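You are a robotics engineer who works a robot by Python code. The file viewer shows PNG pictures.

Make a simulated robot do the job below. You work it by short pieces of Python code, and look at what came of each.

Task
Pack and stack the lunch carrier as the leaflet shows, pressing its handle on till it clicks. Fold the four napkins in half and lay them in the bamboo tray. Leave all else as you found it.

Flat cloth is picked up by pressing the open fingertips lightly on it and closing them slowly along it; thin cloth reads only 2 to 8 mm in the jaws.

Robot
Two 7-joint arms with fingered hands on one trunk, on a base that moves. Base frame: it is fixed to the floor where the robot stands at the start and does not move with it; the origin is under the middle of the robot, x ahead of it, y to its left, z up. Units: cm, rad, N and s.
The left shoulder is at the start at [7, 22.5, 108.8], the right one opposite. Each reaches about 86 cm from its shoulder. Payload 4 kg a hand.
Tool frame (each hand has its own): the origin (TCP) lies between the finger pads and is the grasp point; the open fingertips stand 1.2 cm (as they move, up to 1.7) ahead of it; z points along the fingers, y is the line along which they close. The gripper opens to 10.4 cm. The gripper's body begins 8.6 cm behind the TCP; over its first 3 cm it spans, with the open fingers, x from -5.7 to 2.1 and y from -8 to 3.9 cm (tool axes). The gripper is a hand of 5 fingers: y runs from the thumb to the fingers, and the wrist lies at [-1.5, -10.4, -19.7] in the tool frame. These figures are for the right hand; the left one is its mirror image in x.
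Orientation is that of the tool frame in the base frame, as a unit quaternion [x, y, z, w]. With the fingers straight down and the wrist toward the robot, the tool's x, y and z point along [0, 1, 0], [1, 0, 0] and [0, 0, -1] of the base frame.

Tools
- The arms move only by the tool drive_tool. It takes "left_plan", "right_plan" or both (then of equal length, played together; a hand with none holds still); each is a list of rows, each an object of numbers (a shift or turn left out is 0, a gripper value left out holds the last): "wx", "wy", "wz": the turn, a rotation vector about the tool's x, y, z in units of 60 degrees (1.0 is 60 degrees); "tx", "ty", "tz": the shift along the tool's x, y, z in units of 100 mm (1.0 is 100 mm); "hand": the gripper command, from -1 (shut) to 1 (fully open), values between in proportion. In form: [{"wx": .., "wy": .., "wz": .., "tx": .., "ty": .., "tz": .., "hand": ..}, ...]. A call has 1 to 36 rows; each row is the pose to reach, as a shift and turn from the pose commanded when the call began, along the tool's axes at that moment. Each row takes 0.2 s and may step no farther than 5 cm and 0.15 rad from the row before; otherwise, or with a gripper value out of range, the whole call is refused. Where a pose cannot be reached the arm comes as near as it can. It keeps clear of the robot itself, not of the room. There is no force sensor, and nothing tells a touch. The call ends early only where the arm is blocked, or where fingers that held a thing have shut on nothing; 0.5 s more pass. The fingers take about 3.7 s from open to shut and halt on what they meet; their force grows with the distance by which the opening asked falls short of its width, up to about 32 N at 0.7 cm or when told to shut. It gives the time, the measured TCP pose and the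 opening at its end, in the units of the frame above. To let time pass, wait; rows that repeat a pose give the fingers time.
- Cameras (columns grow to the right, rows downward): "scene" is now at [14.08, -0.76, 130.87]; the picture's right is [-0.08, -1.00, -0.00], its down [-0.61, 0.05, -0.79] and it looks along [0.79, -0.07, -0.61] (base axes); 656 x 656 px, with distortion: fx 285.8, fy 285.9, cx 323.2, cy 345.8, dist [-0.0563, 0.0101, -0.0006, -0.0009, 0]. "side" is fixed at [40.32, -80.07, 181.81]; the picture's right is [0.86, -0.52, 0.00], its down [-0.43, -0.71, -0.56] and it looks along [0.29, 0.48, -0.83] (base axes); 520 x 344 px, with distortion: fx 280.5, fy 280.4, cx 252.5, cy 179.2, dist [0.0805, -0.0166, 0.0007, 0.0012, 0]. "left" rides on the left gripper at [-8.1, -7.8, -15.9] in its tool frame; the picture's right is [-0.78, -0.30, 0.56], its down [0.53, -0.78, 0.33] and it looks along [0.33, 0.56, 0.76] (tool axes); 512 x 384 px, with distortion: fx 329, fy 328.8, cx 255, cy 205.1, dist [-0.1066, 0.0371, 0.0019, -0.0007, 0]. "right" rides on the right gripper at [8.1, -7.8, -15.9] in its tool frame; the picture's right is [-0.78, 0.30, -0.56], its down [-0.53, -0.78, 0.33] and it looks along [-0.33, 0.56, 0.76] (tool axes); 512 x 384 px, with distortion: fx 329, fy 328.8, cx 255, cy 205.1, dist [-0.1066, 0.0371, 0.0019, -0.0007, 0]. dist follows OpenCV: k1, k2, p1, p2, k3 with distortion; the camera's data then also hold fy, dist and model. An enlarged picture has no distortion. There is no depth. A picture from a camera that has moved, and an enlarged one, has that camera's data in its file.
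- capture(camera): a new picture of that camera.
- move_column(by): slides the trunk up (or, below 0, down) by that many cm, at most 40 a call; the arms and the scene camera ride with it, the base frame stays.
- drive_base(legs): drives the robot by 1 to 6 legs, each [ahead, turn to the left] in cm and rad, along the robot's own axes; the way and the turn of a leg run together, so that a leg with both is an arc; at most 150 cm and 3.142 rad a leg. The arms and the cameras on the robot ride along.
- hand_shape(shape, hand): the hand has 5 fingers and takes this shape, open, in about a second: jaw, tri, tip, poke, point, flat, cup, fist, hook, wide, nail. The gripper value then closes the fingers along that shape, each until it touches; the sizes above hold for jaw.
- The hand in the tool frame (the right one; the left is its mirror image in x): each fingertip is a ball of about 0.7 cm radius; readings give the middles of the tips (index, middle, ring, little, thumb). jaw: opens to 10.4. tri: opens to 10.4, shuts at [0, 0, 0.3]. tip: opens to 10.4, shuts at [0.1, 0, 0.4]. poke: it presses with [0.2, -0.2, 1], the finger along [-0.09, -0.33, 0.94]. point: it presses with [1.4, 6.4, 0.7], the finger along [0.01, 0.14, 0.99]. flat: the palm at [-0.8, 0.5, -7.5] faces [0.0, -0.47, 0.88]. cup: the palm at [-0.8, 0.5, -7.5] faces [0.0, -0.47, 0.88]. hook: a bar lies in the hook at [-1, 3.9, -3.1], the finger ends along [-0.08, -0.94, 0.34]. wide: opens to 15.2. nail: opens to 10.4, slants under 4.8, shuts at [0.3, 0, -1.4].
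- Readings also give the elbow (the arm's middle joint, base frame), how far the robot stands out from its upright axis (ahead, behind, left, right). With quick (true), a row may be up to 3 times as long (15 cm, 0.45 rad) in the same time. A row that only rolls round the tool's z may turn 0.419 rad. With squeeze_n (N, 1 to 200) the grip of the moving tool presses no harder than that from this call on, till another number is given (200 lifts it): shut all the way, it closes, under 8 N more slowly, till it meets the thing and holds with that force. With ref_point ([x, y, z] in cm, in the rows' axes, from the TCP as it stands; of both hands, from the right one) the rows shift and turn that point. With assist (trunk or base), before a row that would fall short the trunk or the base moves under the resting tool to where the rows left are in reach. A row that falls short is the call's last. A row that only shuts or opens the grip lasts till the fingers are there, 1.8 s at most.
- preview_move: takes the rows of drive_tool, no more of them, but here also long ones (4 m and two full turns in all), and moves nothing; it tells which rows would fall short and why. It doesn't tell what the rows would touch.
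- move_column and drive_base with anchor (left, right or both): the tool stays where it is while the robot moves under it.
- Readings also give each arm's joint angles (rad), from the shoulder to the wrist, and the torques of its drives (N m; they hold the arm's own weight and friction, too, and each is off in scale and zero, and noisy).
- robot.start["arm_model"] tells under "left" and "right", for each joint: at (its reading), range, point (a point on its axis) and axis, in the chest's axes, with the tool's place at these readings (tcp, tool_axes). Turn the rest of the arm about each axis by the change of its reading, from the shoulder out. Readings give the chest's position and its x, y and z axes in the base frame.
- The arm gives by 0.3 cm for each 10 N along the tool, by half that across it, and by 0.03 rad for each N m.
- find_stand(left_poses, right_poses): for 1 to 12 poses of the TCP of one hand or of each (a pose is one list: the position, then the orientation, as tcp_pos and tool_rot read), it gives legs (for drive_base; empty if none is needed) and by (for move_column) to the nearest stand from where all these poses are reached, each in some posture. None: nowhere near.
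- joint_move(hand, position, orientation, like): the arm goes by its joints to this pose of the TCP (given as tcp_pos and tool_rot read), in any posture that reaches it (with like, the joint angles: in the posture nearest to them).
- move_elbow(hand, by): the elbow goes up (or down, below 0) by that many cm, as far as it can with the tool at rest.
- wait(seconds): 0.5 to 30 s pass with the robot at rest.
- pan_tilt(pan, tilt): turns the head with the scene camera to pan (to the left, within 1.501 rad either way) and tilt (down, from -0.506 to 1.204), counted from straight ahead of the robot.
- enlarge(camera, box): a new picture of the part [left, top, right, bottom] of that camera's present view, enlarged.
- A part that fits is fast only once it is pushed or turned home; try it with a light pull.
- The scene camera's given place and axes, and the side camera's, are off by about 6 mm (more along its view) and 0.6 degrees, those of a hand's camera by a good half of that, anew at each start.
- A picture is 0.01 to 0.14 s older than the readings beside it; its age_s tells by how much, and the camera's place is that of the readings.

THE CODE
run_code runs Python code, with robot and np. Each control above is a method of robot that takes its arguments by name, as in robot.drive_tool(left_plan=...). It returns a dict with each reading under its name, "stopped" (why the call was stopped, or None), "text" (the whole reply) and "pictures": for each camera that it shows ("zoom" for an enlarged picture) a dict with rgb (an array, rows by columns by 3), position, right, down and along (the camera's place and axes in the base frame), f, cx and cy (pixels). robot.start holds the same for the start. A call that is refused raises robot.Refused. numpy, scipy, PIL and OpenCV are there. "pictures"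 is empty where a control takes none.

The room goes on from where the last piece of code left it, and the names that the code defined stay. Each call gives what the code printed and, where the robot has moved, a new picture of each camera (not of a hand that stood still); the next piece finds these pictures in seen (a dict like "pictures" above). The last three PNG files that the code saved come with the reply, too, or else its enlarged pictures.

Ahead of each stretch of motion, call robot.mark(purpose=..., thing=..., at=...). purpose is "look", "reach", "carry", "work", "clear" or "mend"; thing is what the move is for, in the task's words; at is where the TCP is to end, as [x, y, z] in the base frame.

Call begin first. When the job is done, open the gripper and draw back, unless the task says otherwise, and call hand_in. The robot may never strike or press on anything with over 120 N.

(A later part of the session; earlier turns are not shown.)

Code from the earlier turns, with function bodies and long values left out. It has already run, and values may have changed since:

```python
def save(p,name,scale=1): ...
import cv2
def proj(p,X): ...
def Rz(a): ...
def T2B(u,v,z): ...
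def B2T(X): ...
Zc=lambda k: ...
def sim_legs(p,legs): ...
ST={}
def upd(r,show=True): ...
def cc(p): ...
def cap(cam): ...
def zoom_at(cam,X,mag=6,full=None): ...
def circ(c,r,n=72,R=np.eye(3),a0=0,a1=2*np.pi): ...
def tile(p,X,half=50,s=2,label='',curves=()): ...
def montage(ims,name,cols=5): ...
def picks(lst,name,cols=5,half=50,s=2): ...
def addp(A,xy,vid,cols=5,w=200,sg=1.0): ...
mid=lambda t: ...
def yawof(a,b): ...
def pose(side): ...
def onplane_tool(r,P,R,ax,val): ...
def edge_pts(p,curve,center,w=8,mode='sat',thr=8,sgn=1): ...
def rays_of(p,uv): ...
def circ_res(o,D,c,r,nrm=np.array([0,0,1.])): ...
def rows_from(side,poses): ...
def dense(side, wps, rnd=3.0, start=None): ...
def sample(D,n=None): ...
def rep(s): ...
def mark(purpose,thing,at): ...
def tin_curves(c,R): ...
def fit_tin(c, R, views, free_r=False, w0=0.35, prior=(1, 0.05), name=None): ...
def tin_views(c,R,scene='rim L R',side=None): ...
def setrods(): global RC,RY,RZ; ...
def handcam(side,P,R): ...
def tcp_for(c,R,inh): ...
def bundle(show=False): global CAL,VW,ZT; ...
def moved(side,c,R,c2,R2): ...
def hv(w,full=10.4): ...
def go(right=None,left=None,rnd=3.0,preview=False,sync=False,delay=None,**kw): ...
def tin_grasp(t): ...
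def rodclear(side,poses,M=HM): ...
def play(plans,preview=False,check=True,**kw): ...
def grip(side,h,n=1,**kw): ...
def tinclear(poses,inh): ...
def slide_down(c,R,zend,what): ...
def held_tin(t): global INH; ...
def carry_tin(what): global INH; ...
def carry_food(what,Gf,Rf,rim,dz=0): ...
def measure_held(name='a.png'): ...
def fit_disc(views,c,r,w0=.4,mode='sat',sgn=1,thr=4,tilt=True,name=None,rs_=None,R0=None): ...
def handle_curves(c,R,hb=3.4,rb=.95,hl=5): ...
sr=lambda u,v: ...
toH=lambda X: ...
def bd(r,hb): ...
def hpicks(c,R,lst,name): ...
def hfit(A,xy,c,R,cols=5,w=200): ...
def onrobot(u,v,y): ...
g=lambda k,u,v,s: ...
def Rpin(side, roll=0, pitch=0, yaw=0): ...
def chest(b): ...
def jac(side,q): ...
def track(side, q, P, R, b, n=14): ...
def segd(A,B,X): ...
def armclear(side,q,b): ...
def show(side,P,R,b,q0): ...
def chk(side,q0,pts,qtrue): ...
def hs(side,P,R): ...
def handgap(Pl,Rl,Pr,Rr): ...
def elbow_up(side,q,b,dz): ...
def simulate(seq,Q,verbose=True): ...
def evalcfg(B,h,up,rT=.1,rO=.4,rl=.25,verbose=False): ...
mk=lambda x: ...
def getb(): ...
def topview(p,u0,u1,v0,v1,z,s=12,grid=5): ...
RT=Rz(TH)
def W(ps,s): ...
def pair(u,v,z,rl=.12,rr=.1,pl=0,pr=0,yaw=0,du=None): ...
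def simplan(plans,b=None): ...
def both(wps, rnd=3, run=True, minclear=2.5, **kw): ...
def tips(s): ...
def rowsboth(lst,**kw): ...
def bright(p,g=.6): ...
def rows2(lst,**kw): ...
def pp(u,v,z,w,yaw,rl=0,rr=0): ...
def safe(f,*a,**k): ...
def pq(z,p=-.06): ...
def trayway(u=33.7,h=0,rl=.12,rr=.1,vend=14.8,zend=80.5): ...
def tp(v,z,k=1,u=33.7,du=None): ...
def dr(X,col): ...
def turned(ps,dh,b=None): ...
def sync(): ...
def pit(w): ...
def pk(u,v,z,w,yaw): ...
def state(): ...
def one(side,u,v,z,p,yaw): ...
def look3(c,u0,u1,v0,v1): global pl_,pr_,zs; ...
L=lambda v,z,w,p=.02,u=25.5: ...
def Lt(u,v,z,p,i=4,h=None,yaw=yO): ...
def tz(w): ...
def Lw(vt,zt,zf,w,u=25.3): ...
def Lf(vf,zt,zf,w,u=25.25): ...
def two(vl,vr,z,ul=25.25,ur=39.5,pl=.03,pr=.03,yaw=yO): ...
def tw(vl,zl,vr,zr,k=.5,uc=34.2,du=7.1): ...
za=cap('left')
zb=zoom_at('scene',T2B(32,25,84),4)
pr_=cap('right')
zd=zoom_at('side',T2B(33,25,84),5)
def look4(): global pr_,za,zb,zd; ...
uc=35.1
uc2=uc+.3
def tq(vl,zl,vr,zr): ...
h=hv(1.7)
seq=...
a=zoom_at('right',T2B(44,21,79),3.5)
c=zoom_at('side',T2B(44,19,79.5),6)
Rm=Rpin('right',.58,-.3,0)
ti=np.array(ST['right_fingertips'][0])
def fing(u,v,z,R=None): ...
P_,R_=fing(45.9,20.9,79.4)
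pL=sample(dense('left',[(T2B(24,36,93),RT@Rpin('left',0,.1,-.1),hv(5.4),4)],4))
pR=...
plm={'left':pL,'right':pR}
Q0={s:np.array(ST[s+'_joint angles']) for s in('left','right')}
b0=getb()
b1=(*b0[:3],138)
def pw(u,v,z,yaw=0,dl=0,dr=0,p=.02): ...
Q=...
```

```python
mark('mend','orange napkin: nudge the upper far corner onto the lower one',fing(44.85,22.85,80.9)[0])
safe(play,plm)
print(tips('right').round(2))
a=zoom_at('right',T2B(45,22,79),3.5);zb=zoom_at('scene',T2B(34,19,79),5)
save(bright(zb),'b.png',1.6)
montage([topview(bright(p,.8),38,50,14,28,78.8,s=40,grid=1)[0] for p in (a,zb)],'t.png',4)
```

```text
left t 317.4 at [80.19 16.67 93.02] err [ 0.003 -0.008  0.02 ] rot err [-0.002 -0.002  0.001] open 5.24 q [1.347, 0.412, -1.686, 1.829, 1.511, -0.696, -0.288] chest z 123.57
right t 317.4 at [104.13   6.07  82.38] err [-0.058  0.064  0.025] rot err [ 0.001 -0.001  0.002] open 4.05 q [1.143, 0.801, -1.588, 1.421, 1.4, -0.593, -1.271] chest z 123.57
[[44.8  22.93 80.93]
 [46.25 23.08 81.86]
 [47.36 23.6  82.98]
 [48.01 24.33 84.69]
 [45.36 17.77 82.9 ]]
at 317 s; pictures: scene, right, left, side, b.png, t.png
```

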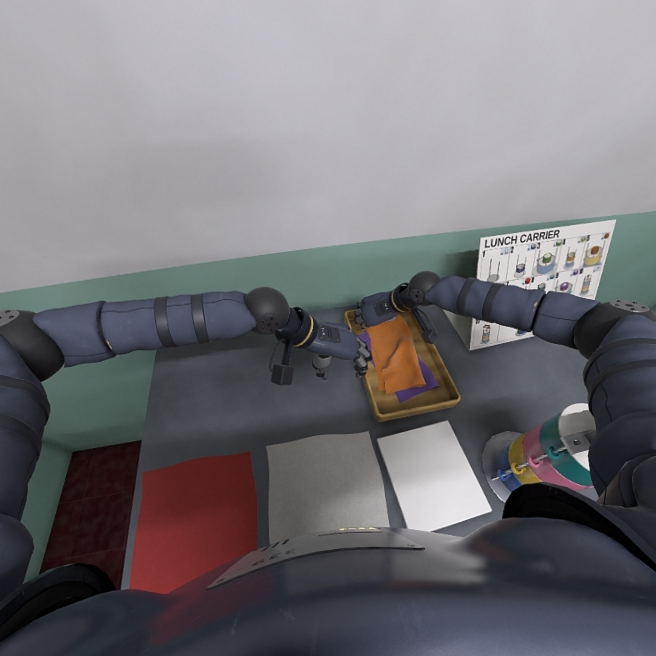

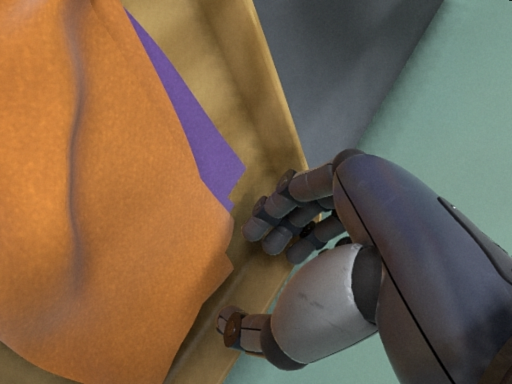

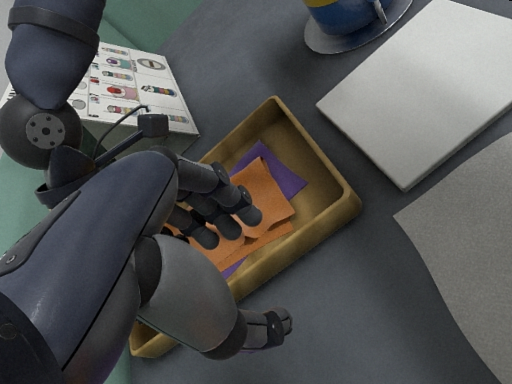

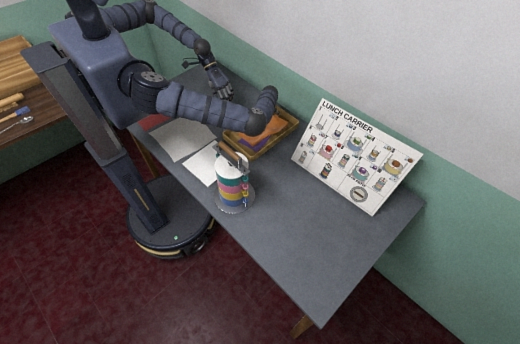

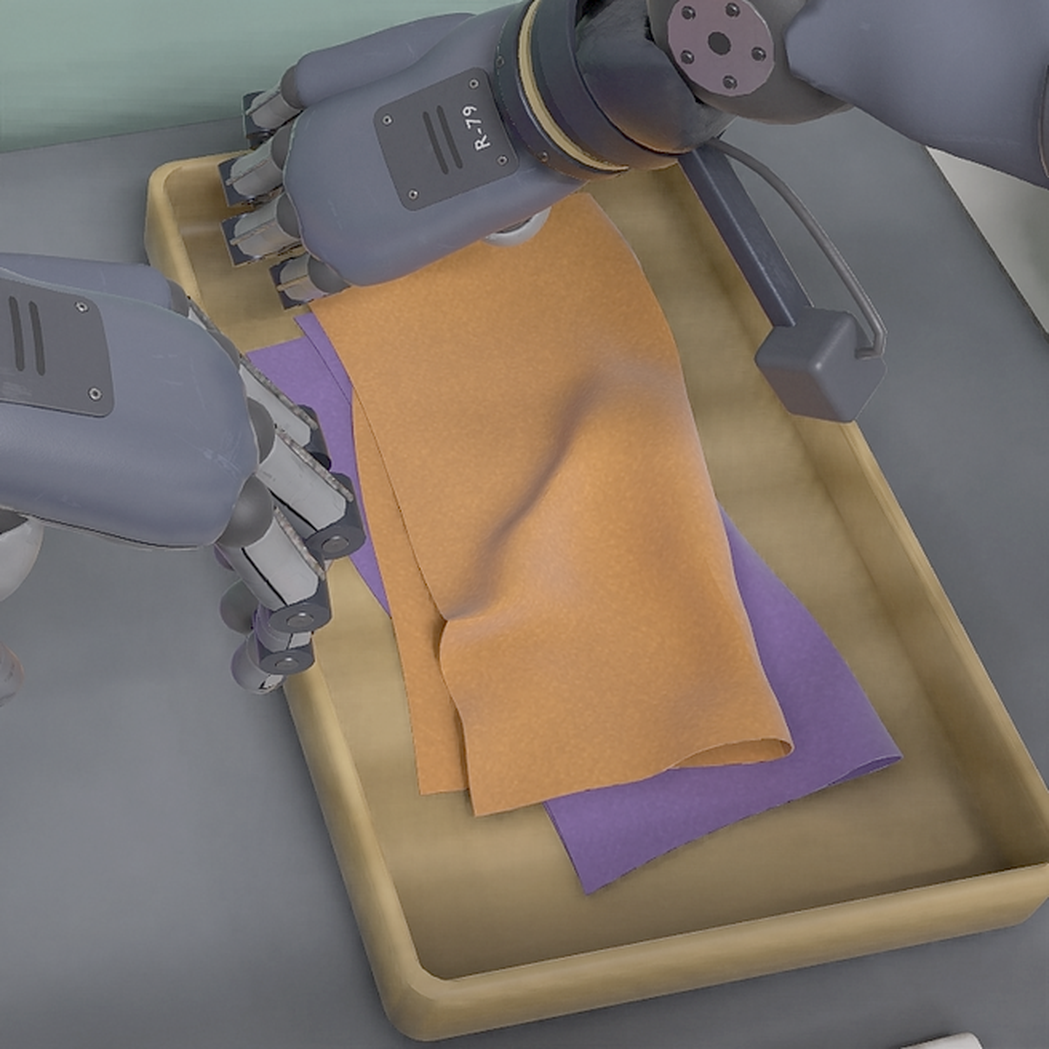

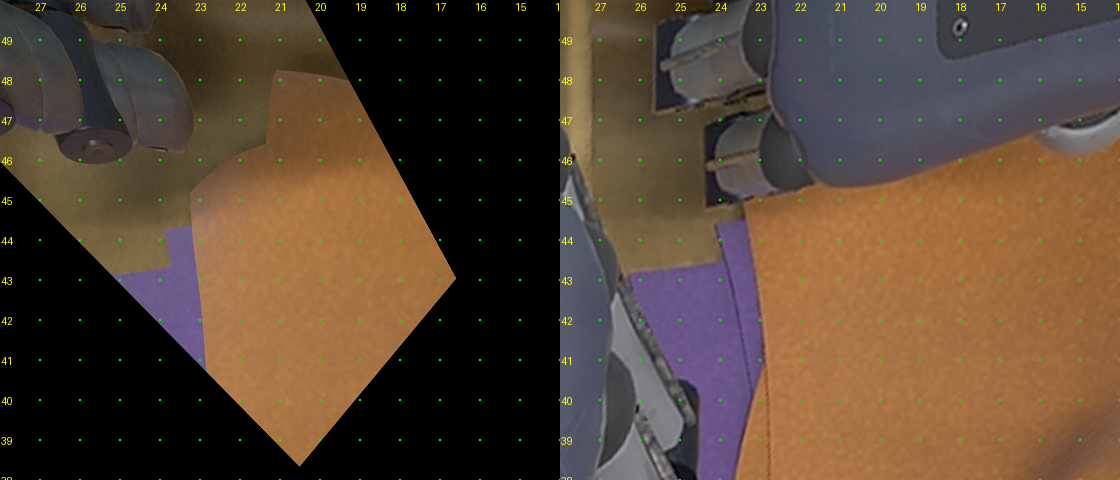

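```python
safe(play,{'right':[(*fing(u,v,z),None) for u,v,z in [(44.95,22.85,80.2),(45,22.8,79.6),(45.02,22.75,79.35),(45.15,22.4,79.3),(45.3,21.9,79.32),(45.48,21.35,79.38),(45.65,20.8,79.45),(45.75,20.4,79.55),(45.75,20.3,80.2),(45.3,20.6,81.8),(44.5,21.3,83.5)]]})
a=zoom_at('right',T2B(45,22,79),3);zb=zoom_at('scene',T2B(34,19,79),5);c=zoom_at('side',T2B(44,19,79.5),6)
save(bright(a),'a.png',2)
montage([topview(bright(p,.8),38,50,14,28,79,s=36,grid=1)[0] for p in (a,zb,c)],'t.png',4)
```

```text
right t 320.0 at [104.08   4.45  84.99] err [-0.1    0.033  0.035] rot err [ 0.001 -0.001  0.   ] open 4.08 q [1.185, 0.862, -1.583, 1.475, 1.436, -0.632, -1.288] chest z 123.64
at 320 s; pictures: scene, right, side, a.png, t.png
```

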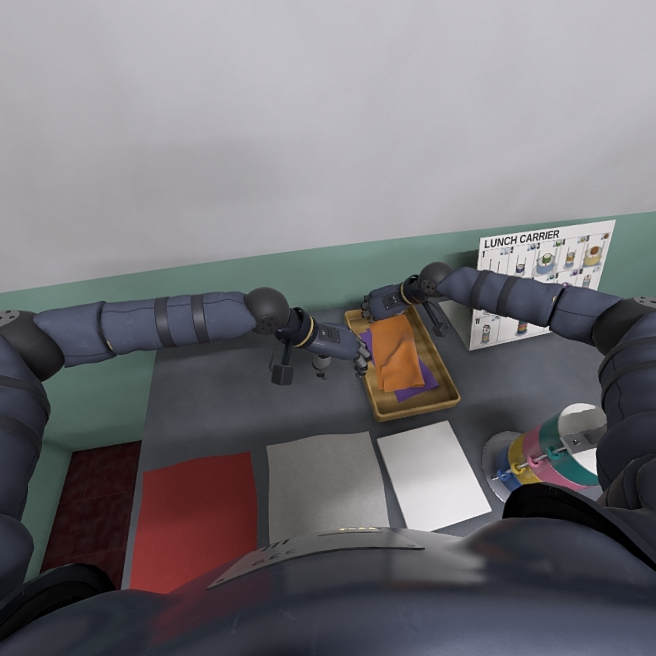

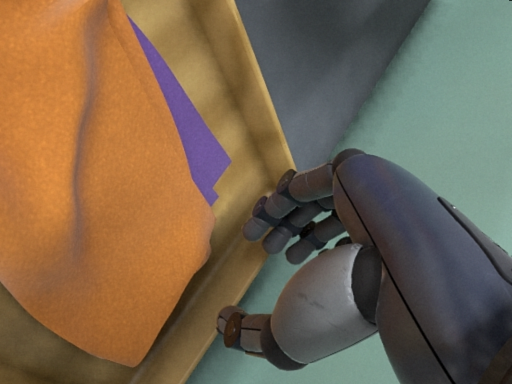

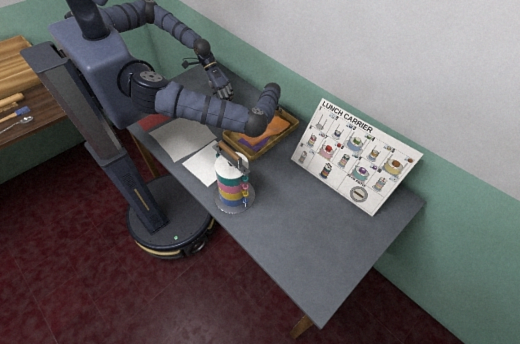

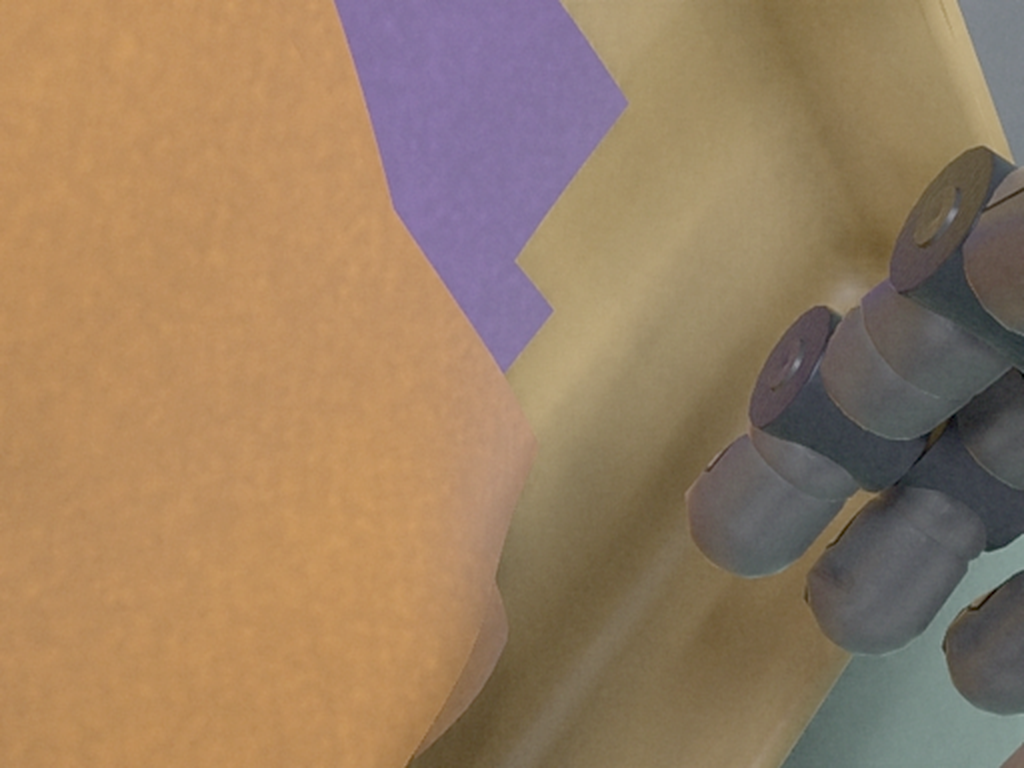

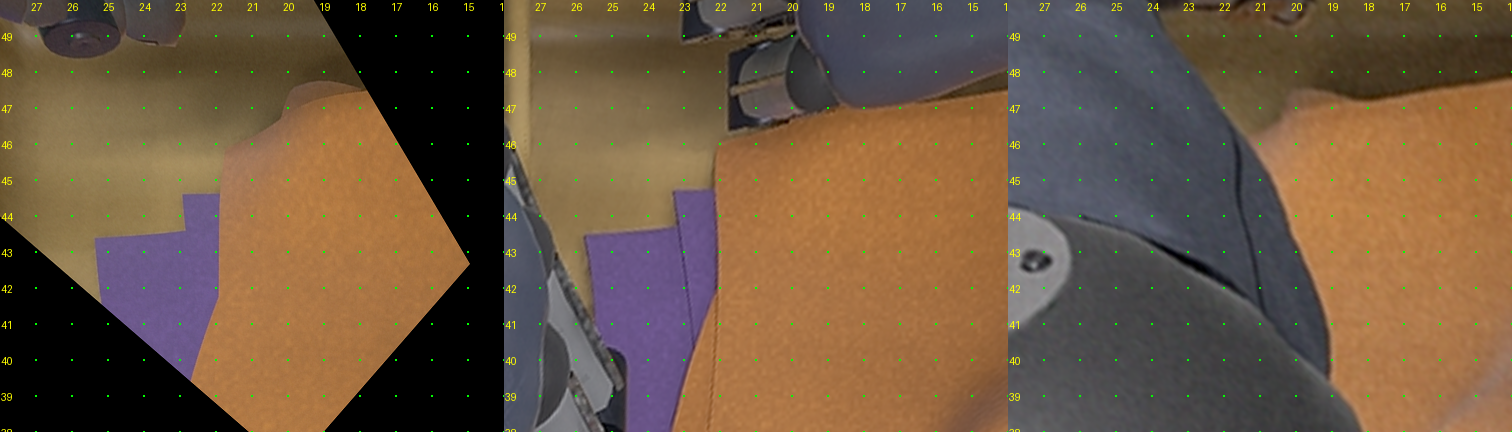

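```python
zdW=zoom_at('side',T2B(4,55,78),4)
mark('reach','white napkin',T2B(-3.9,43,85))
r=upd(robot.move_column(by=17.4));sync();print(r['stopped'],getb())
zs=cap('scene');zs2=zoom_at('scene',T2B(8,55,78),2.5);pl_=cap('left')
montage([topview(bright(p),-12,20,27,86,78.1,s=12,grid=5)[0] for p in (zdW,zs2)],'t.png',2)
```

```text
None (np.float64(-16.339358108174828), np.float64(46.00179948763132), -0.0368245024010799, np.float64(140.85))
at 323 s; pictures: scene, right, left, side, t.png
```

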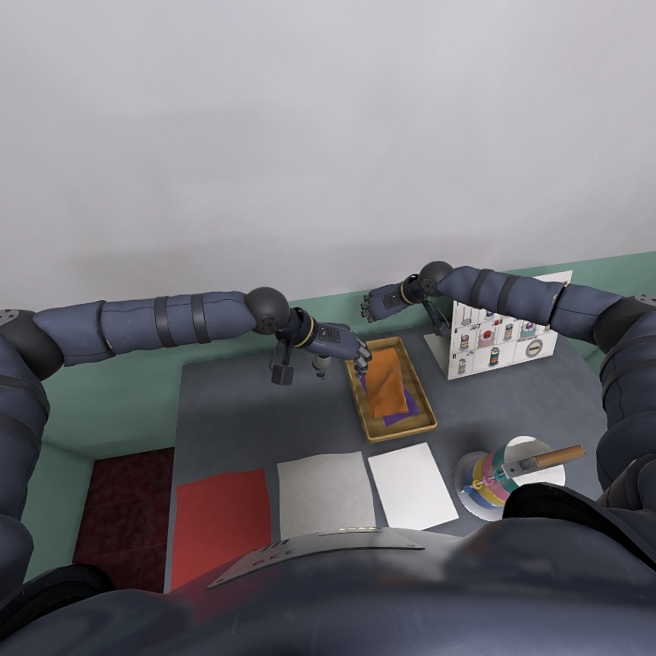

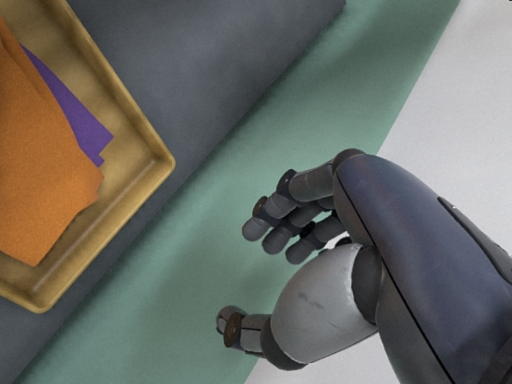

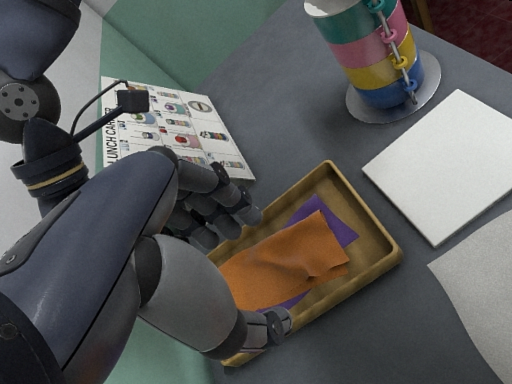

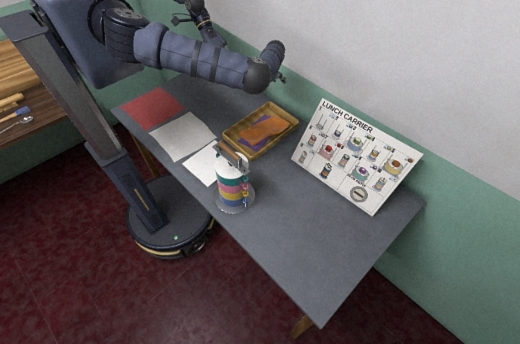

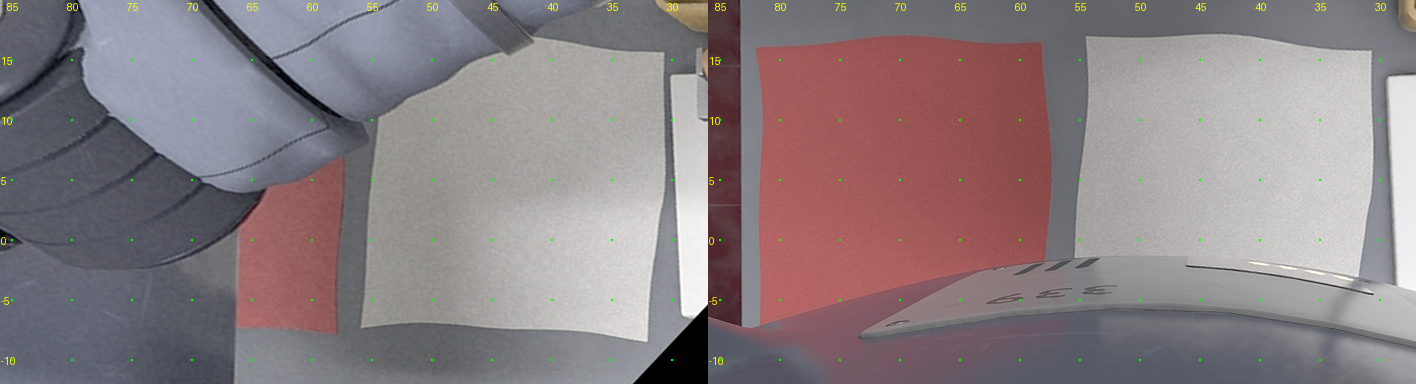

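```python
zdW=zoom_at('side',T2B(4,44,78),6);zdR=zoom_at('side',T2B(4,70,78),6)
def edge(p,a,b,wd=.8,z=78.1):
    a,b=np.array(a,float),np.array(b,float);t=np.linspace(0,1,int(np.linalg.norm(b-a)*30));d=(b-a)/np.linalg.norm(b-a);n=np.array([-d[1],d[0]])
    X=np.array([[T2B(*(a+(b-a)*s+n*o),z) for s in t] for o in np.linspace(-wd,wd,9)]);uv=proj(cc(p),X.reshape(-1,3)).astype(np.float32)
    im=cv2.remap(p['rgb'],uv[:,0].reshape(9,-1),uv[:,1].reshape(9,-1),cv2.INTER_LINEAR).astype(float).mean(0)
    from scipy.ndimage import gaussian_filter1d as gf
    g=np.linalg.norm(gf(im,3,axis=0,order=1),axis=1);return (a+(b-a)*t[g.argmax()]).round(2)
for nm,p in (('sideW',zdW),('scene',zs2)):
    for u in (-3.3,0,4,12.4): print(nm,u,edge(p,(u,29.9),(u,33))[1],edge(p,(u,53.5),(u,56.6))[1])
    print(' ends',edge(p,(-9.5,43.8),(-6,43.8)),edge(p,(15,42.6),(18.5,42.6)))
for nm,p in (('sideR',zdR),('scene',zs2)):
    for u in (-3.3,0,4,12.4): print(nm,u,edge(p,(u,56.7),(u,59.5))[1],edge(p,(u,80.3),(u,82.6))[1])
    print(' ends',edge(p,(-9.5,70),(-6,70)),edge(p,(15,70),(18.5,70)))
```

```text
sideW -3.3 31.75 55.56
sideW 0 31.28 55.42
sideW 4 30.67 55.18
sideW 12.4 30.07 54.34
 ends [-7.35 43.8 ] [17.05 42.6 ]
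scene -3.3 31.82 53.67
scene 0 31.38 55.45
scene 4 30.78 55.22
scene 12.4 30.78 54.34
 ends [-6.54 43.8 ] [17.15 42.6 ]
sideR -3.3 58.03 81.74
sideR 0 57.83 81.84
sideR 4 57.45 81.81
sideR 12.4 58.03 81.71
 ends [-7.51 70.  ] [16.88 70.  ]
scene -3.3 57.96 81.67
scene 0 57.83 81.78
scene 4 57.45 81.78
scene 12.4 57.93 81.6
 ends [-6.64 70.  ] [17.09 70.  ]
at 323 s; pictures: 1171_zoom.png, 1173_zoom.png
```

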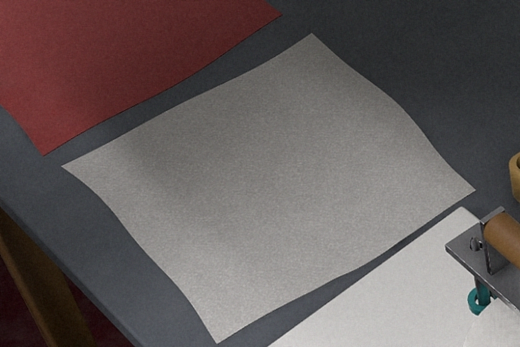

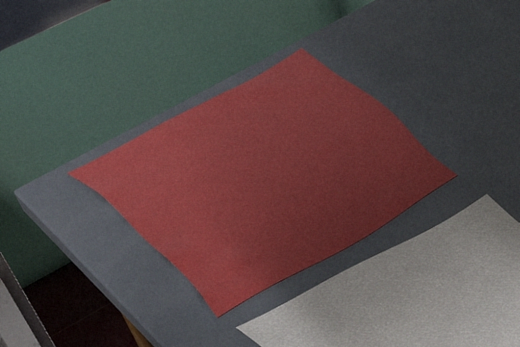

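```python
def hp(ul,vl,ur,vr,z,yaw=0,p=.018,zr=None,rl=0,rr=0,pr=None):
    return {'left':(np.array([ul,vl,z],float),Rpin('left',rl,p,yaw)),'right':(np.array([ur,vr,z if zr is None else zr],float),Rpin('right',rr,p if pr is None else pr,yaw))}
Wn=lambda z,p=.018:hp(-3.3,42.67,12.5,43.56,z,-.01,p)
wps=[(hp(12,40,28,36,101,-.05,.05,zr=99,rr=.2,pr=-.1),hv(5.4),4.2),(hp(-2,42.5,14,43,88,-.01),hv(5.4),4.2),(Wn(82.5),hv(5.4),2),(Wn(79.7),hv(5.4),1.2)]
both(wps,run=False)
```

```text
sim left clear 40.2 margin (0.39, 4) j6min 0.54 err 0.0 q [ 0.44  0.46 -1.91  1.73  0.02 -0.54  0.42]
  sim right clear 6.2 margin (0.64, 4) j6min 0.36 err 0.0 q [ 0.68  0.51 -1.81  1.53  1.01 -0.36 -0.47]
  hand gap 6.6
18 rows; every row is in reach
left fingertips at the last pose, as now bent (base frame): [[52.1, 14.0, 79.5], [53.7, 14.3, 79.5], [55.4, 14.7, 79.9], [56.9, 14.8, 81.1], [51.3, 20.9, 79.5]]
right fingertips at the last pose, as now bent (base frame): [[66.2, 24.1, 79.3], [67.9, 24.4, 79.3], [69.4, 24.9, 79.8], [70.9, 25.4, 81.0], [67.9, 18.8, 79.4]]
at 323 s; pictures: scene, side
```

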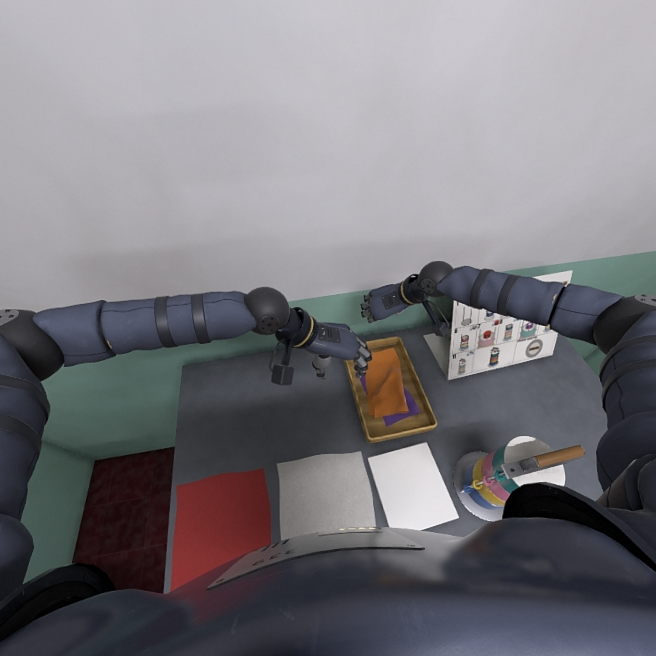

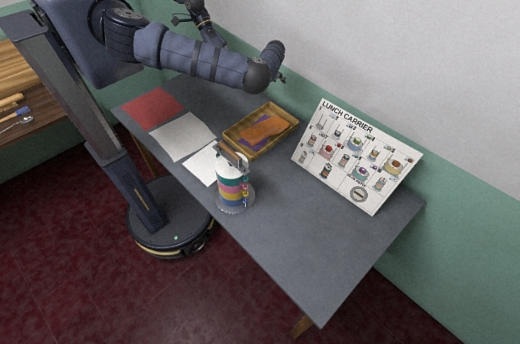

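```python
Ds={s:dense(s,[(*W(ps,s),h,v) for ps,h,v in wps],4) for s in('left','right')}
n=max(int(np.ceil(D[1][-1])) for D in Ds.values());pl={s:sample(D,n)+[(*W(Wn(z),s),hv(5.4)) for z in (79.35,79.12)] for s,D in Ds.items()}
safe(play,pl)
TQ={s:np.array(ST[s+'_joint torques']) for s in('left','right')}
state();print(B2T(ST['right_elbow']).round(1))
def lookN(u0,u1,v0,v1):
    global pl_,pr_,zs,zd
    c=T2B((u0+u1)/2,(v0+v1)/2,78);pl_=cap('left');pr_=cap('right');zs=zoom_at('scene',c,4);zd=zoom_at('side',c,6)
    montage([topview(bright(p),u0,u1,v0,v1,78.1,s=14,grid=5)[0] for p in (pl_,pr_,zs,zd)],'t.png',4)
lookN(-11,20,28,59)
```

```text
left t 326.9 at [51.96 17.41 79.24] err [-0.131  0.096  0.12 ] rot err [ 0.002  0.    -0.001] open 5.27 q [0.412, 0.459, -1.883, 1.705, 0.04, -0.525, 0.37] chest z 140.93
right t 326.9 at [67.35 21.55 79.25] err [ 0.021 -0.035  0.13 ] rot err [-0.002 -0.004 -0.001] open 5.35 q [0.658, 0.501, -1.785, 1.506, 1.021, -0.363, -0.504] chest z 140.93
left open 5.27 tcp [-3.41 42.79 79.24] tips [[-4.09, 39.39, 78.88], [-2.32, 39.41, 78.85], [-3.38, 46.33, 78.87]] tq [0. 0. 0. 0. 0. 0. 0.]
right open 5.35 tcp [12.51 43.52 79.25] tips [[11.9, 46.94, 78.88], [13.65, 46.99, 78.91], [12.45, 40.02, 78.81]] tq [0. 0. 0. 0. 0. 0. 0.]
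[  7.2   8.5 117. ]
at 327 s; pictures: scene, right, left, side, t.png
```

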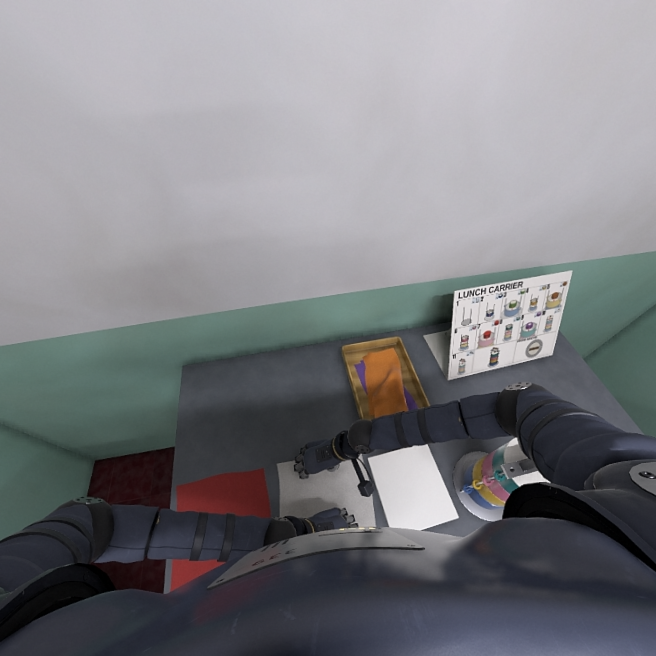

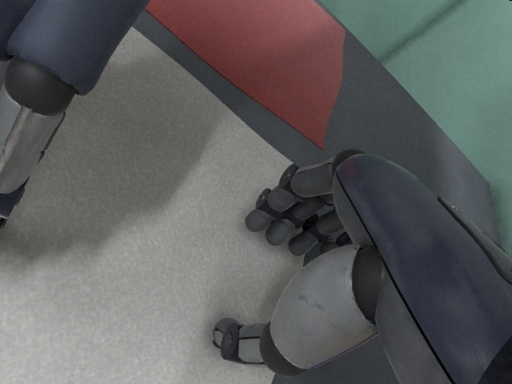

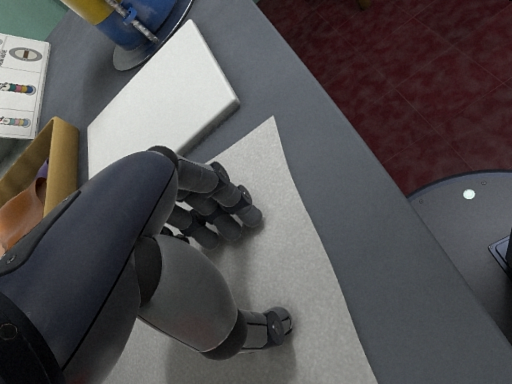

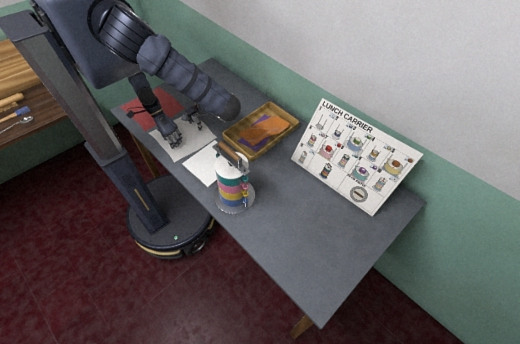

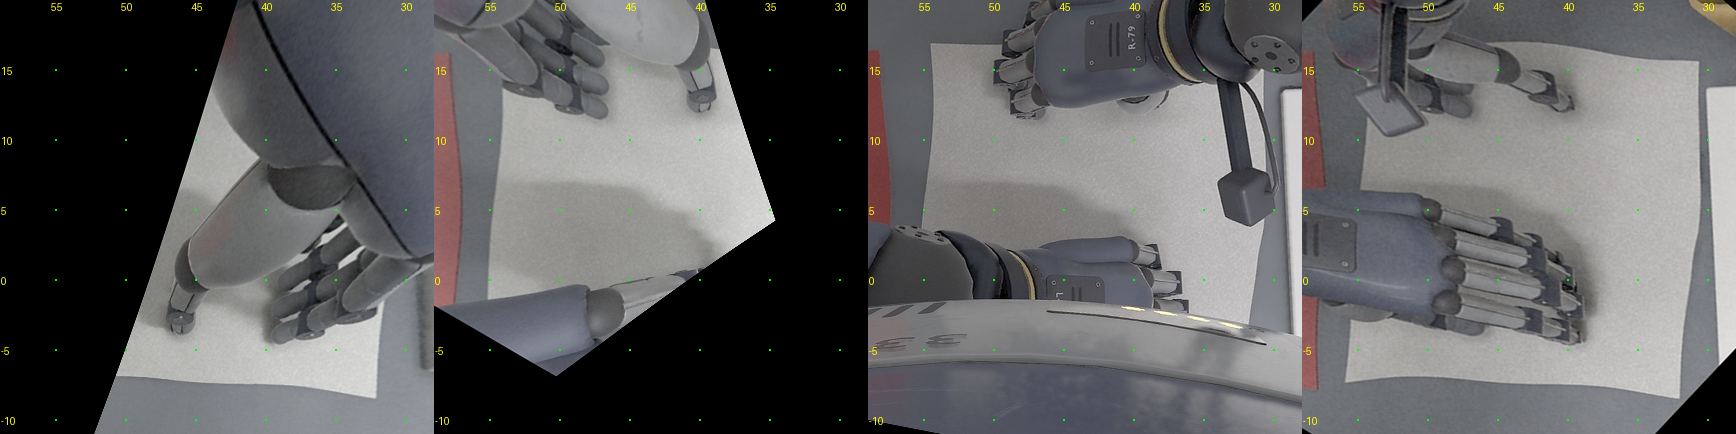

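```python
mark('work','white napkin: pinch its middle line',T2B(-3.3,42.7,79.1))
def Wc(w,z=79.08): return (hp(-3.3,42.67,12.5,43.56,z,-.01,pit(w)-.004,pr=pit(w)-.01),hv(w))
safe(rows2,[Wc(w) for w in (5.05,4.7,4.35,4.0,3.65,3.3,2.95)])
state();lookN(-11,20,28,59);save(bright(pl_),'l.png',2);save(bright(pr_),'r.png',2)
```

```text
left t 328.8 at [51.97 17.51 79.22] err [-0.121  0.196  0.14 ] rot err [ 0.006  0.004 -0.001] open 2.62 q [0.41, 0.466, -1.88, 1.705, 0.037, -0.513, 0.37] chest z 140.92
right t 328.8 at [67.32 21.61 79.1 ] err [-0.009  0.025  0.02 ] rot err [ 0.002 -0.004 -0.001] open 2.67 q [0.656, 0.499, -1.787, 1.501, 1.028, -0.353, -0.513] chest z 140.92
left open 2.62 tcp [-3.38 42.89 79.22] tips [[-4.01, 41.04, 78.77], [-2.31, 40.76, 78.91], [-3.43, 44.22, 79.11]] tq [ 0.47 -0.13  0.44  0.24 -0.05  0.29  0.  ]
right open 2.67 tcp [12.5  43.59 79.1 ] tips [[11.97, 45.36, 78.83], [13.54, 45.68, 78.93], [12.34, 42.33, 78.96]] tq [ 0.69  1.12 -0.14  0.03  0.04 -0.1   0.  ]
at 329 s; pictures: scene, right, left, side, t.png, l.png, r.png
```

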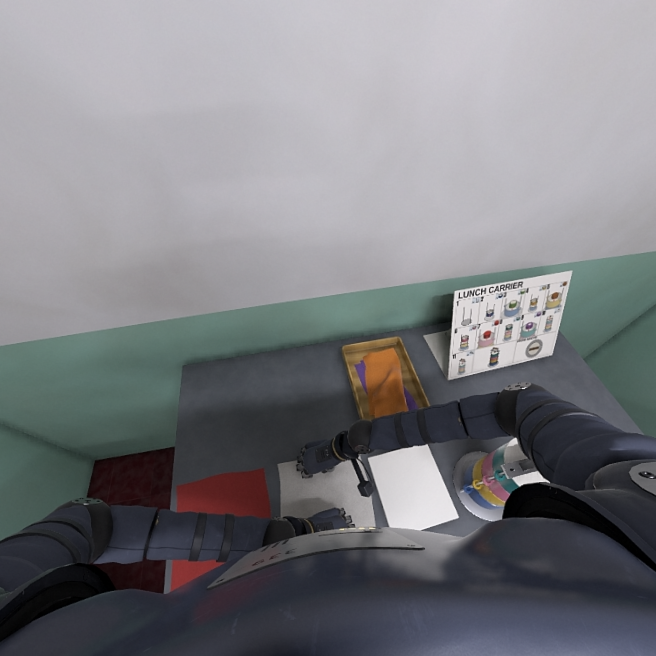

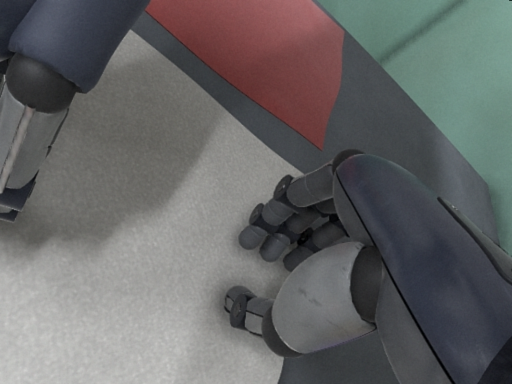

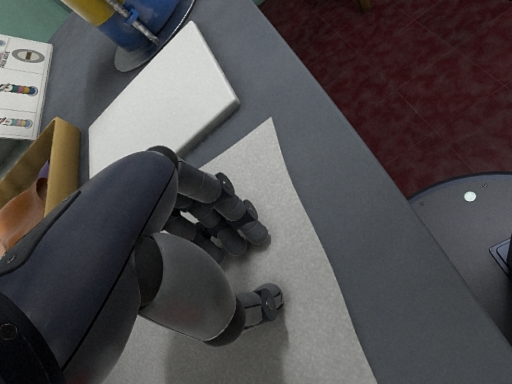

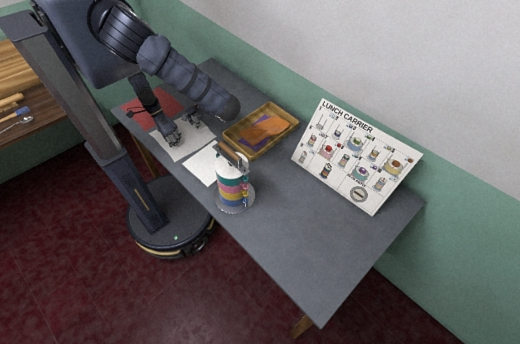

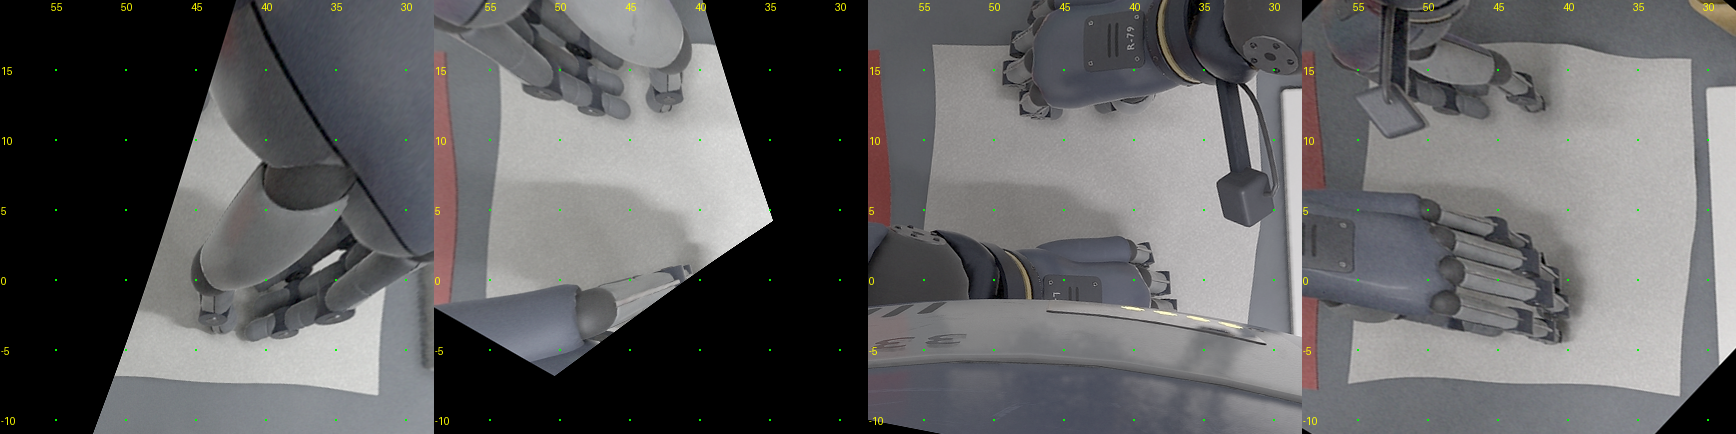

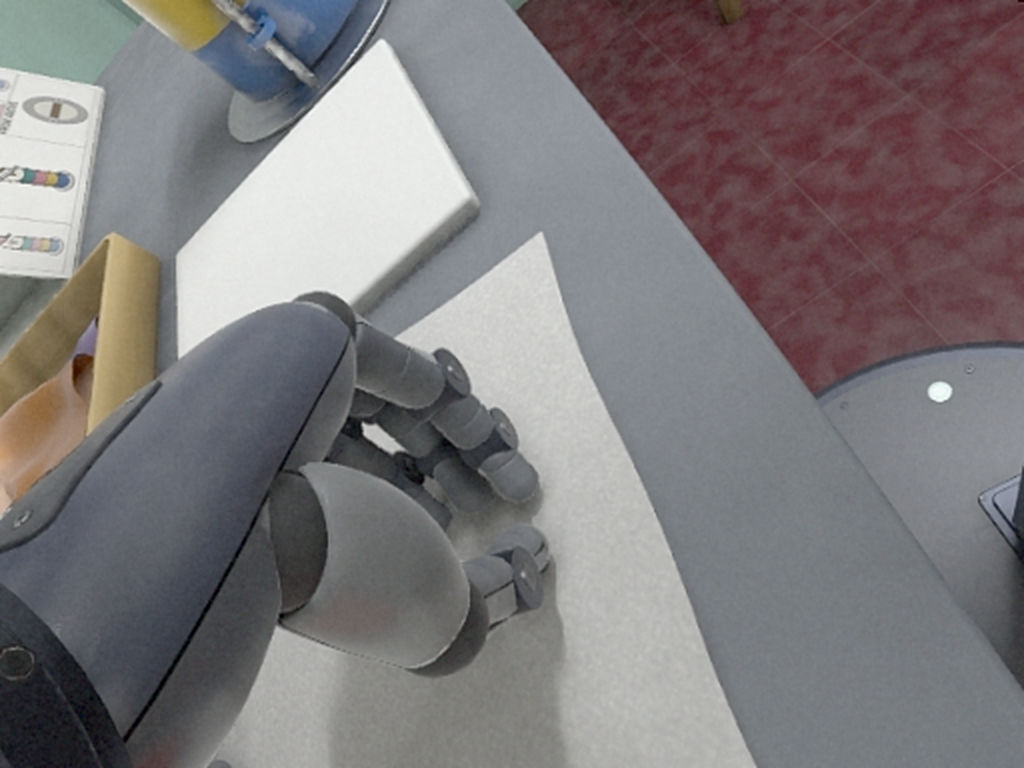

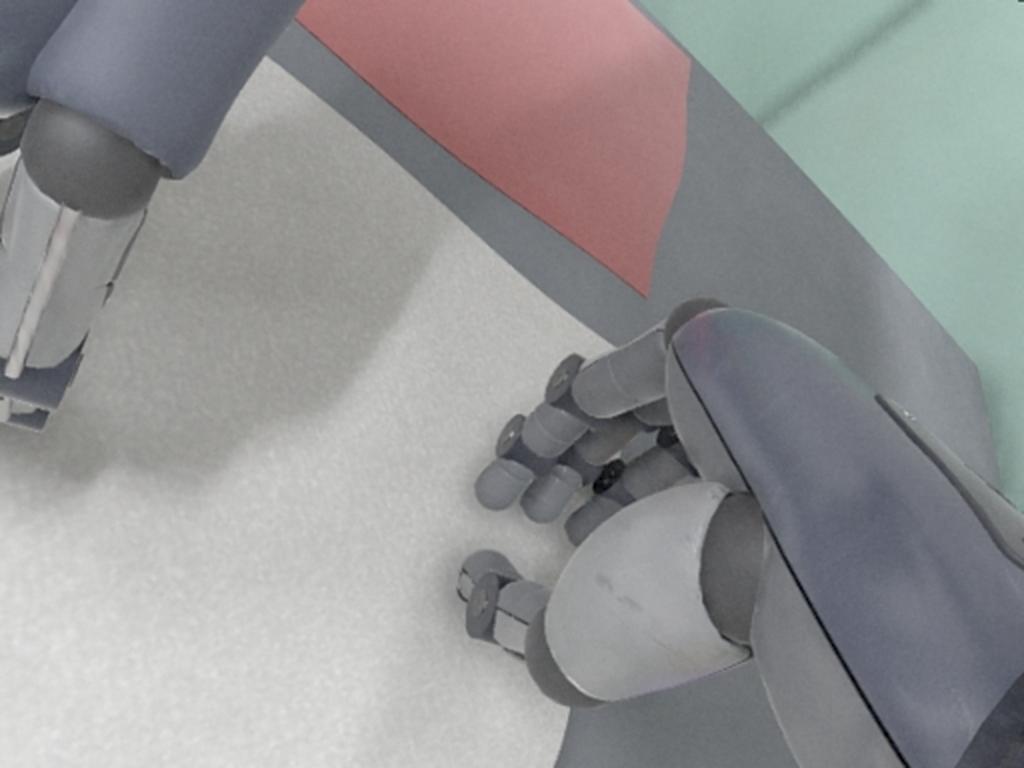

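```python
def pinL(u,vt,zt,zf,w,yaw):   # left hand, thumb is the pin
    p=(zf-zt+.41-tz(w))/(w+1.5);Z=zf+.41-p*(w/2+.72)
    return (np.array([u,vt,Z])+Rz(yaw)@np.array([0,-(w/2+.77),0]),Rpin('left',0,p,yaw))
def pinR(u,vf,zt,zf,w,yaw):   # right hand, fingers are the pin
    p=(zf-zt+.41-tz(w))/(w+1.5);Z=zf+.41-p*(w/2+.72)
    return (np.array([u,vf,Z])+Rz(yaw)@np.array([0,-(w/2+.72),0]),Rpin('right',0,p,yaw))
def pn(c,zpin,zmov,w,h=None):
    ul,vl,ur,vr,yaw=c
    return ({'left':pinL(ul,vl,zpin,zmov,w,yaw),'right':pinR(ur,vr,zmov,zpin,w,yaw)},hv(min(10.4,w if h is None else h)))
cW=(-3.2,46.1,12.6,45.3,-.05)
seq=[pn((-3.3,44.9,12.5,45.7,-.02),79.6,79.6,3.0),pn((-3.3,45.3,12.5,45.5,-.03),80.1,80.1,3.5,4)]+[pn(cW,80.3,80.3,w,w+.9) for w in np.arange(4.1,9.7,.55)]+[pn(cW,80,80,10.1,10.4),pn(cW,79.4,79.4,10.4),pn(cW,78.9,78.9,10.4),pn(cW,78.58,78.58,10.4)]
o=simplan({s:[(*W(ps,s),h_) for ps,h_ in seq] for s in('left','right')});assert o['right']>3
mark('mend','white napkin: set the fingertips wide for a longer sweep',W(seq[-1][0],'left')[0])
safe(rows2,seq);state()
```

```text
sim left clear 37.9 margin (0.65, 3) j6min 0.52 err 0.0 q [ 0.44  0.37 -1.91  1.64  0.09 -0.52  0.35]
  sim right clear 5.1 margin (0.74, 3) j6min 0.28 err 0.0 q [ 0.67  0.6  -1.83  1.53  1.1  -0.28 -0.56]
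  hand gap 6.6
left t 333.0 at [52.36 14.91 79.09] err [-0.082  0.112  0.229] rot err [ 0.004 -0.002  0.001] open 10.34 q [0.445, 0.377, -1.918, 1.656, 0.079, -0.531, 0.365] chest z 140.95
right t 333.0 at [68.05 17.5  79.06] err [0.014 0.032 0.199] rot err [ 0.003 -0.008 -0.001] open 10.39 q [0.665, 0.602, -1.812, 1.543, 1.068, -0.291, -0.546] chest z 140.95
left open 10.34 tcp [-3.55 40.26 79.09] tips [[-4.39, 34.43, 78.94], [-2.78, 34.36, 78.77], [-3.26, 46.19, 78.78]] tq [ 0.11 -0.64  0.17 -0.42  0.13  0.14  0.  ]
right open 10.39 tcp [12.32 39.42 79.06] tips [[12.1, 45.31, 78.91], [13.79, 45.3, 78.78], [12.03, 33.47, 78.78]] tq [-0.63  1.93 -0.55 -0.75 -0.09 -0.09 -0.04]
at 333 s; pictures: scene, right, left, side
```

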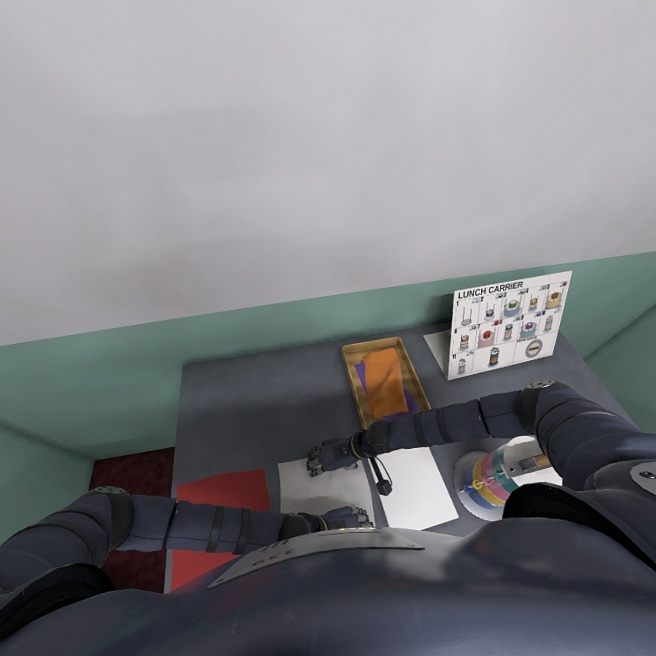

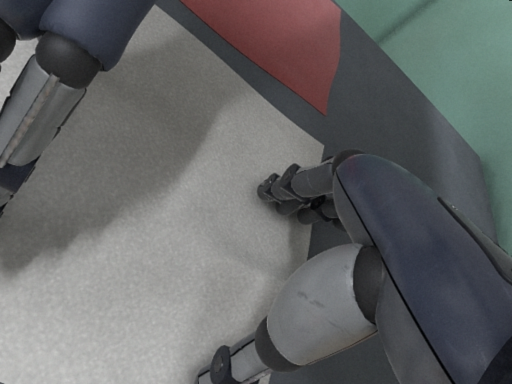

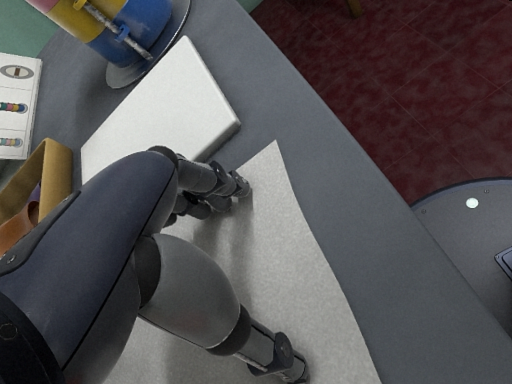

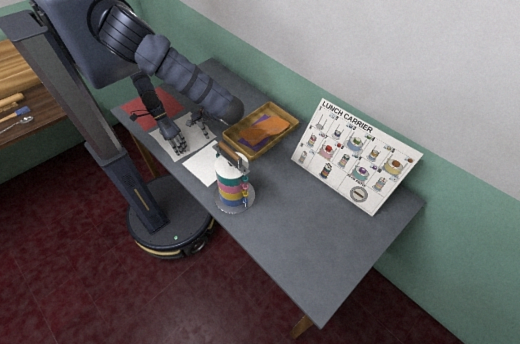

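```python
mark('work','white napkin: pinch its middle line',T2B(-3.3,44,79.1))
safe(rows2,[pn(cW,78.58,78.58,w) for w in np.arange(10.0,6.7,-.4)])
state();lookN(-11,20,28,59);save(bright(pl_),'l.png',2);save(bright(pr_),'r.png',2)
```

```text
left t 335.3 at [51.96 16.74 79.26] err [-0.183  0.167  0.354] rot err [0.014 0.001 0.001] open 7.05 q [0.45, 0.426, -1.923, 1.693, 0.075, -0.534, 0.36] chest z 140.94
right t 335.3 at [67.85 19.01 79.25] err [ 0.113 -0.233  0.344] rot err [-0.014 -0.003 -0.003] open 8.45 q [0.646, 0.567, -1.772, 1.538, 1.011, -0.349, -0.49] chest z 140.94
left open 7.05 tcp [-3.55 42.14 79.26] tips [[-4.34, 38.33, 78.81], [-2.7, 37.85, 79.04], [-3.29, 45.93, 78.82]] tq [ 1.08 -0.67  0.16 -1.84 -0.1   0.39  0.02]
right open 8.45 tcp [12.45 40.93 79.25] tips [[12.02, 44.94, 78.64], [13.82, 45.55, 78.87], [12.32, 36.49, 78.8]] tq [-1.6  -1.3  -1.25 -0.54  0.16  0.68 -0.07]
at 336 s; pictures: scene, right, left, side, t.png, l.png, r.png
```

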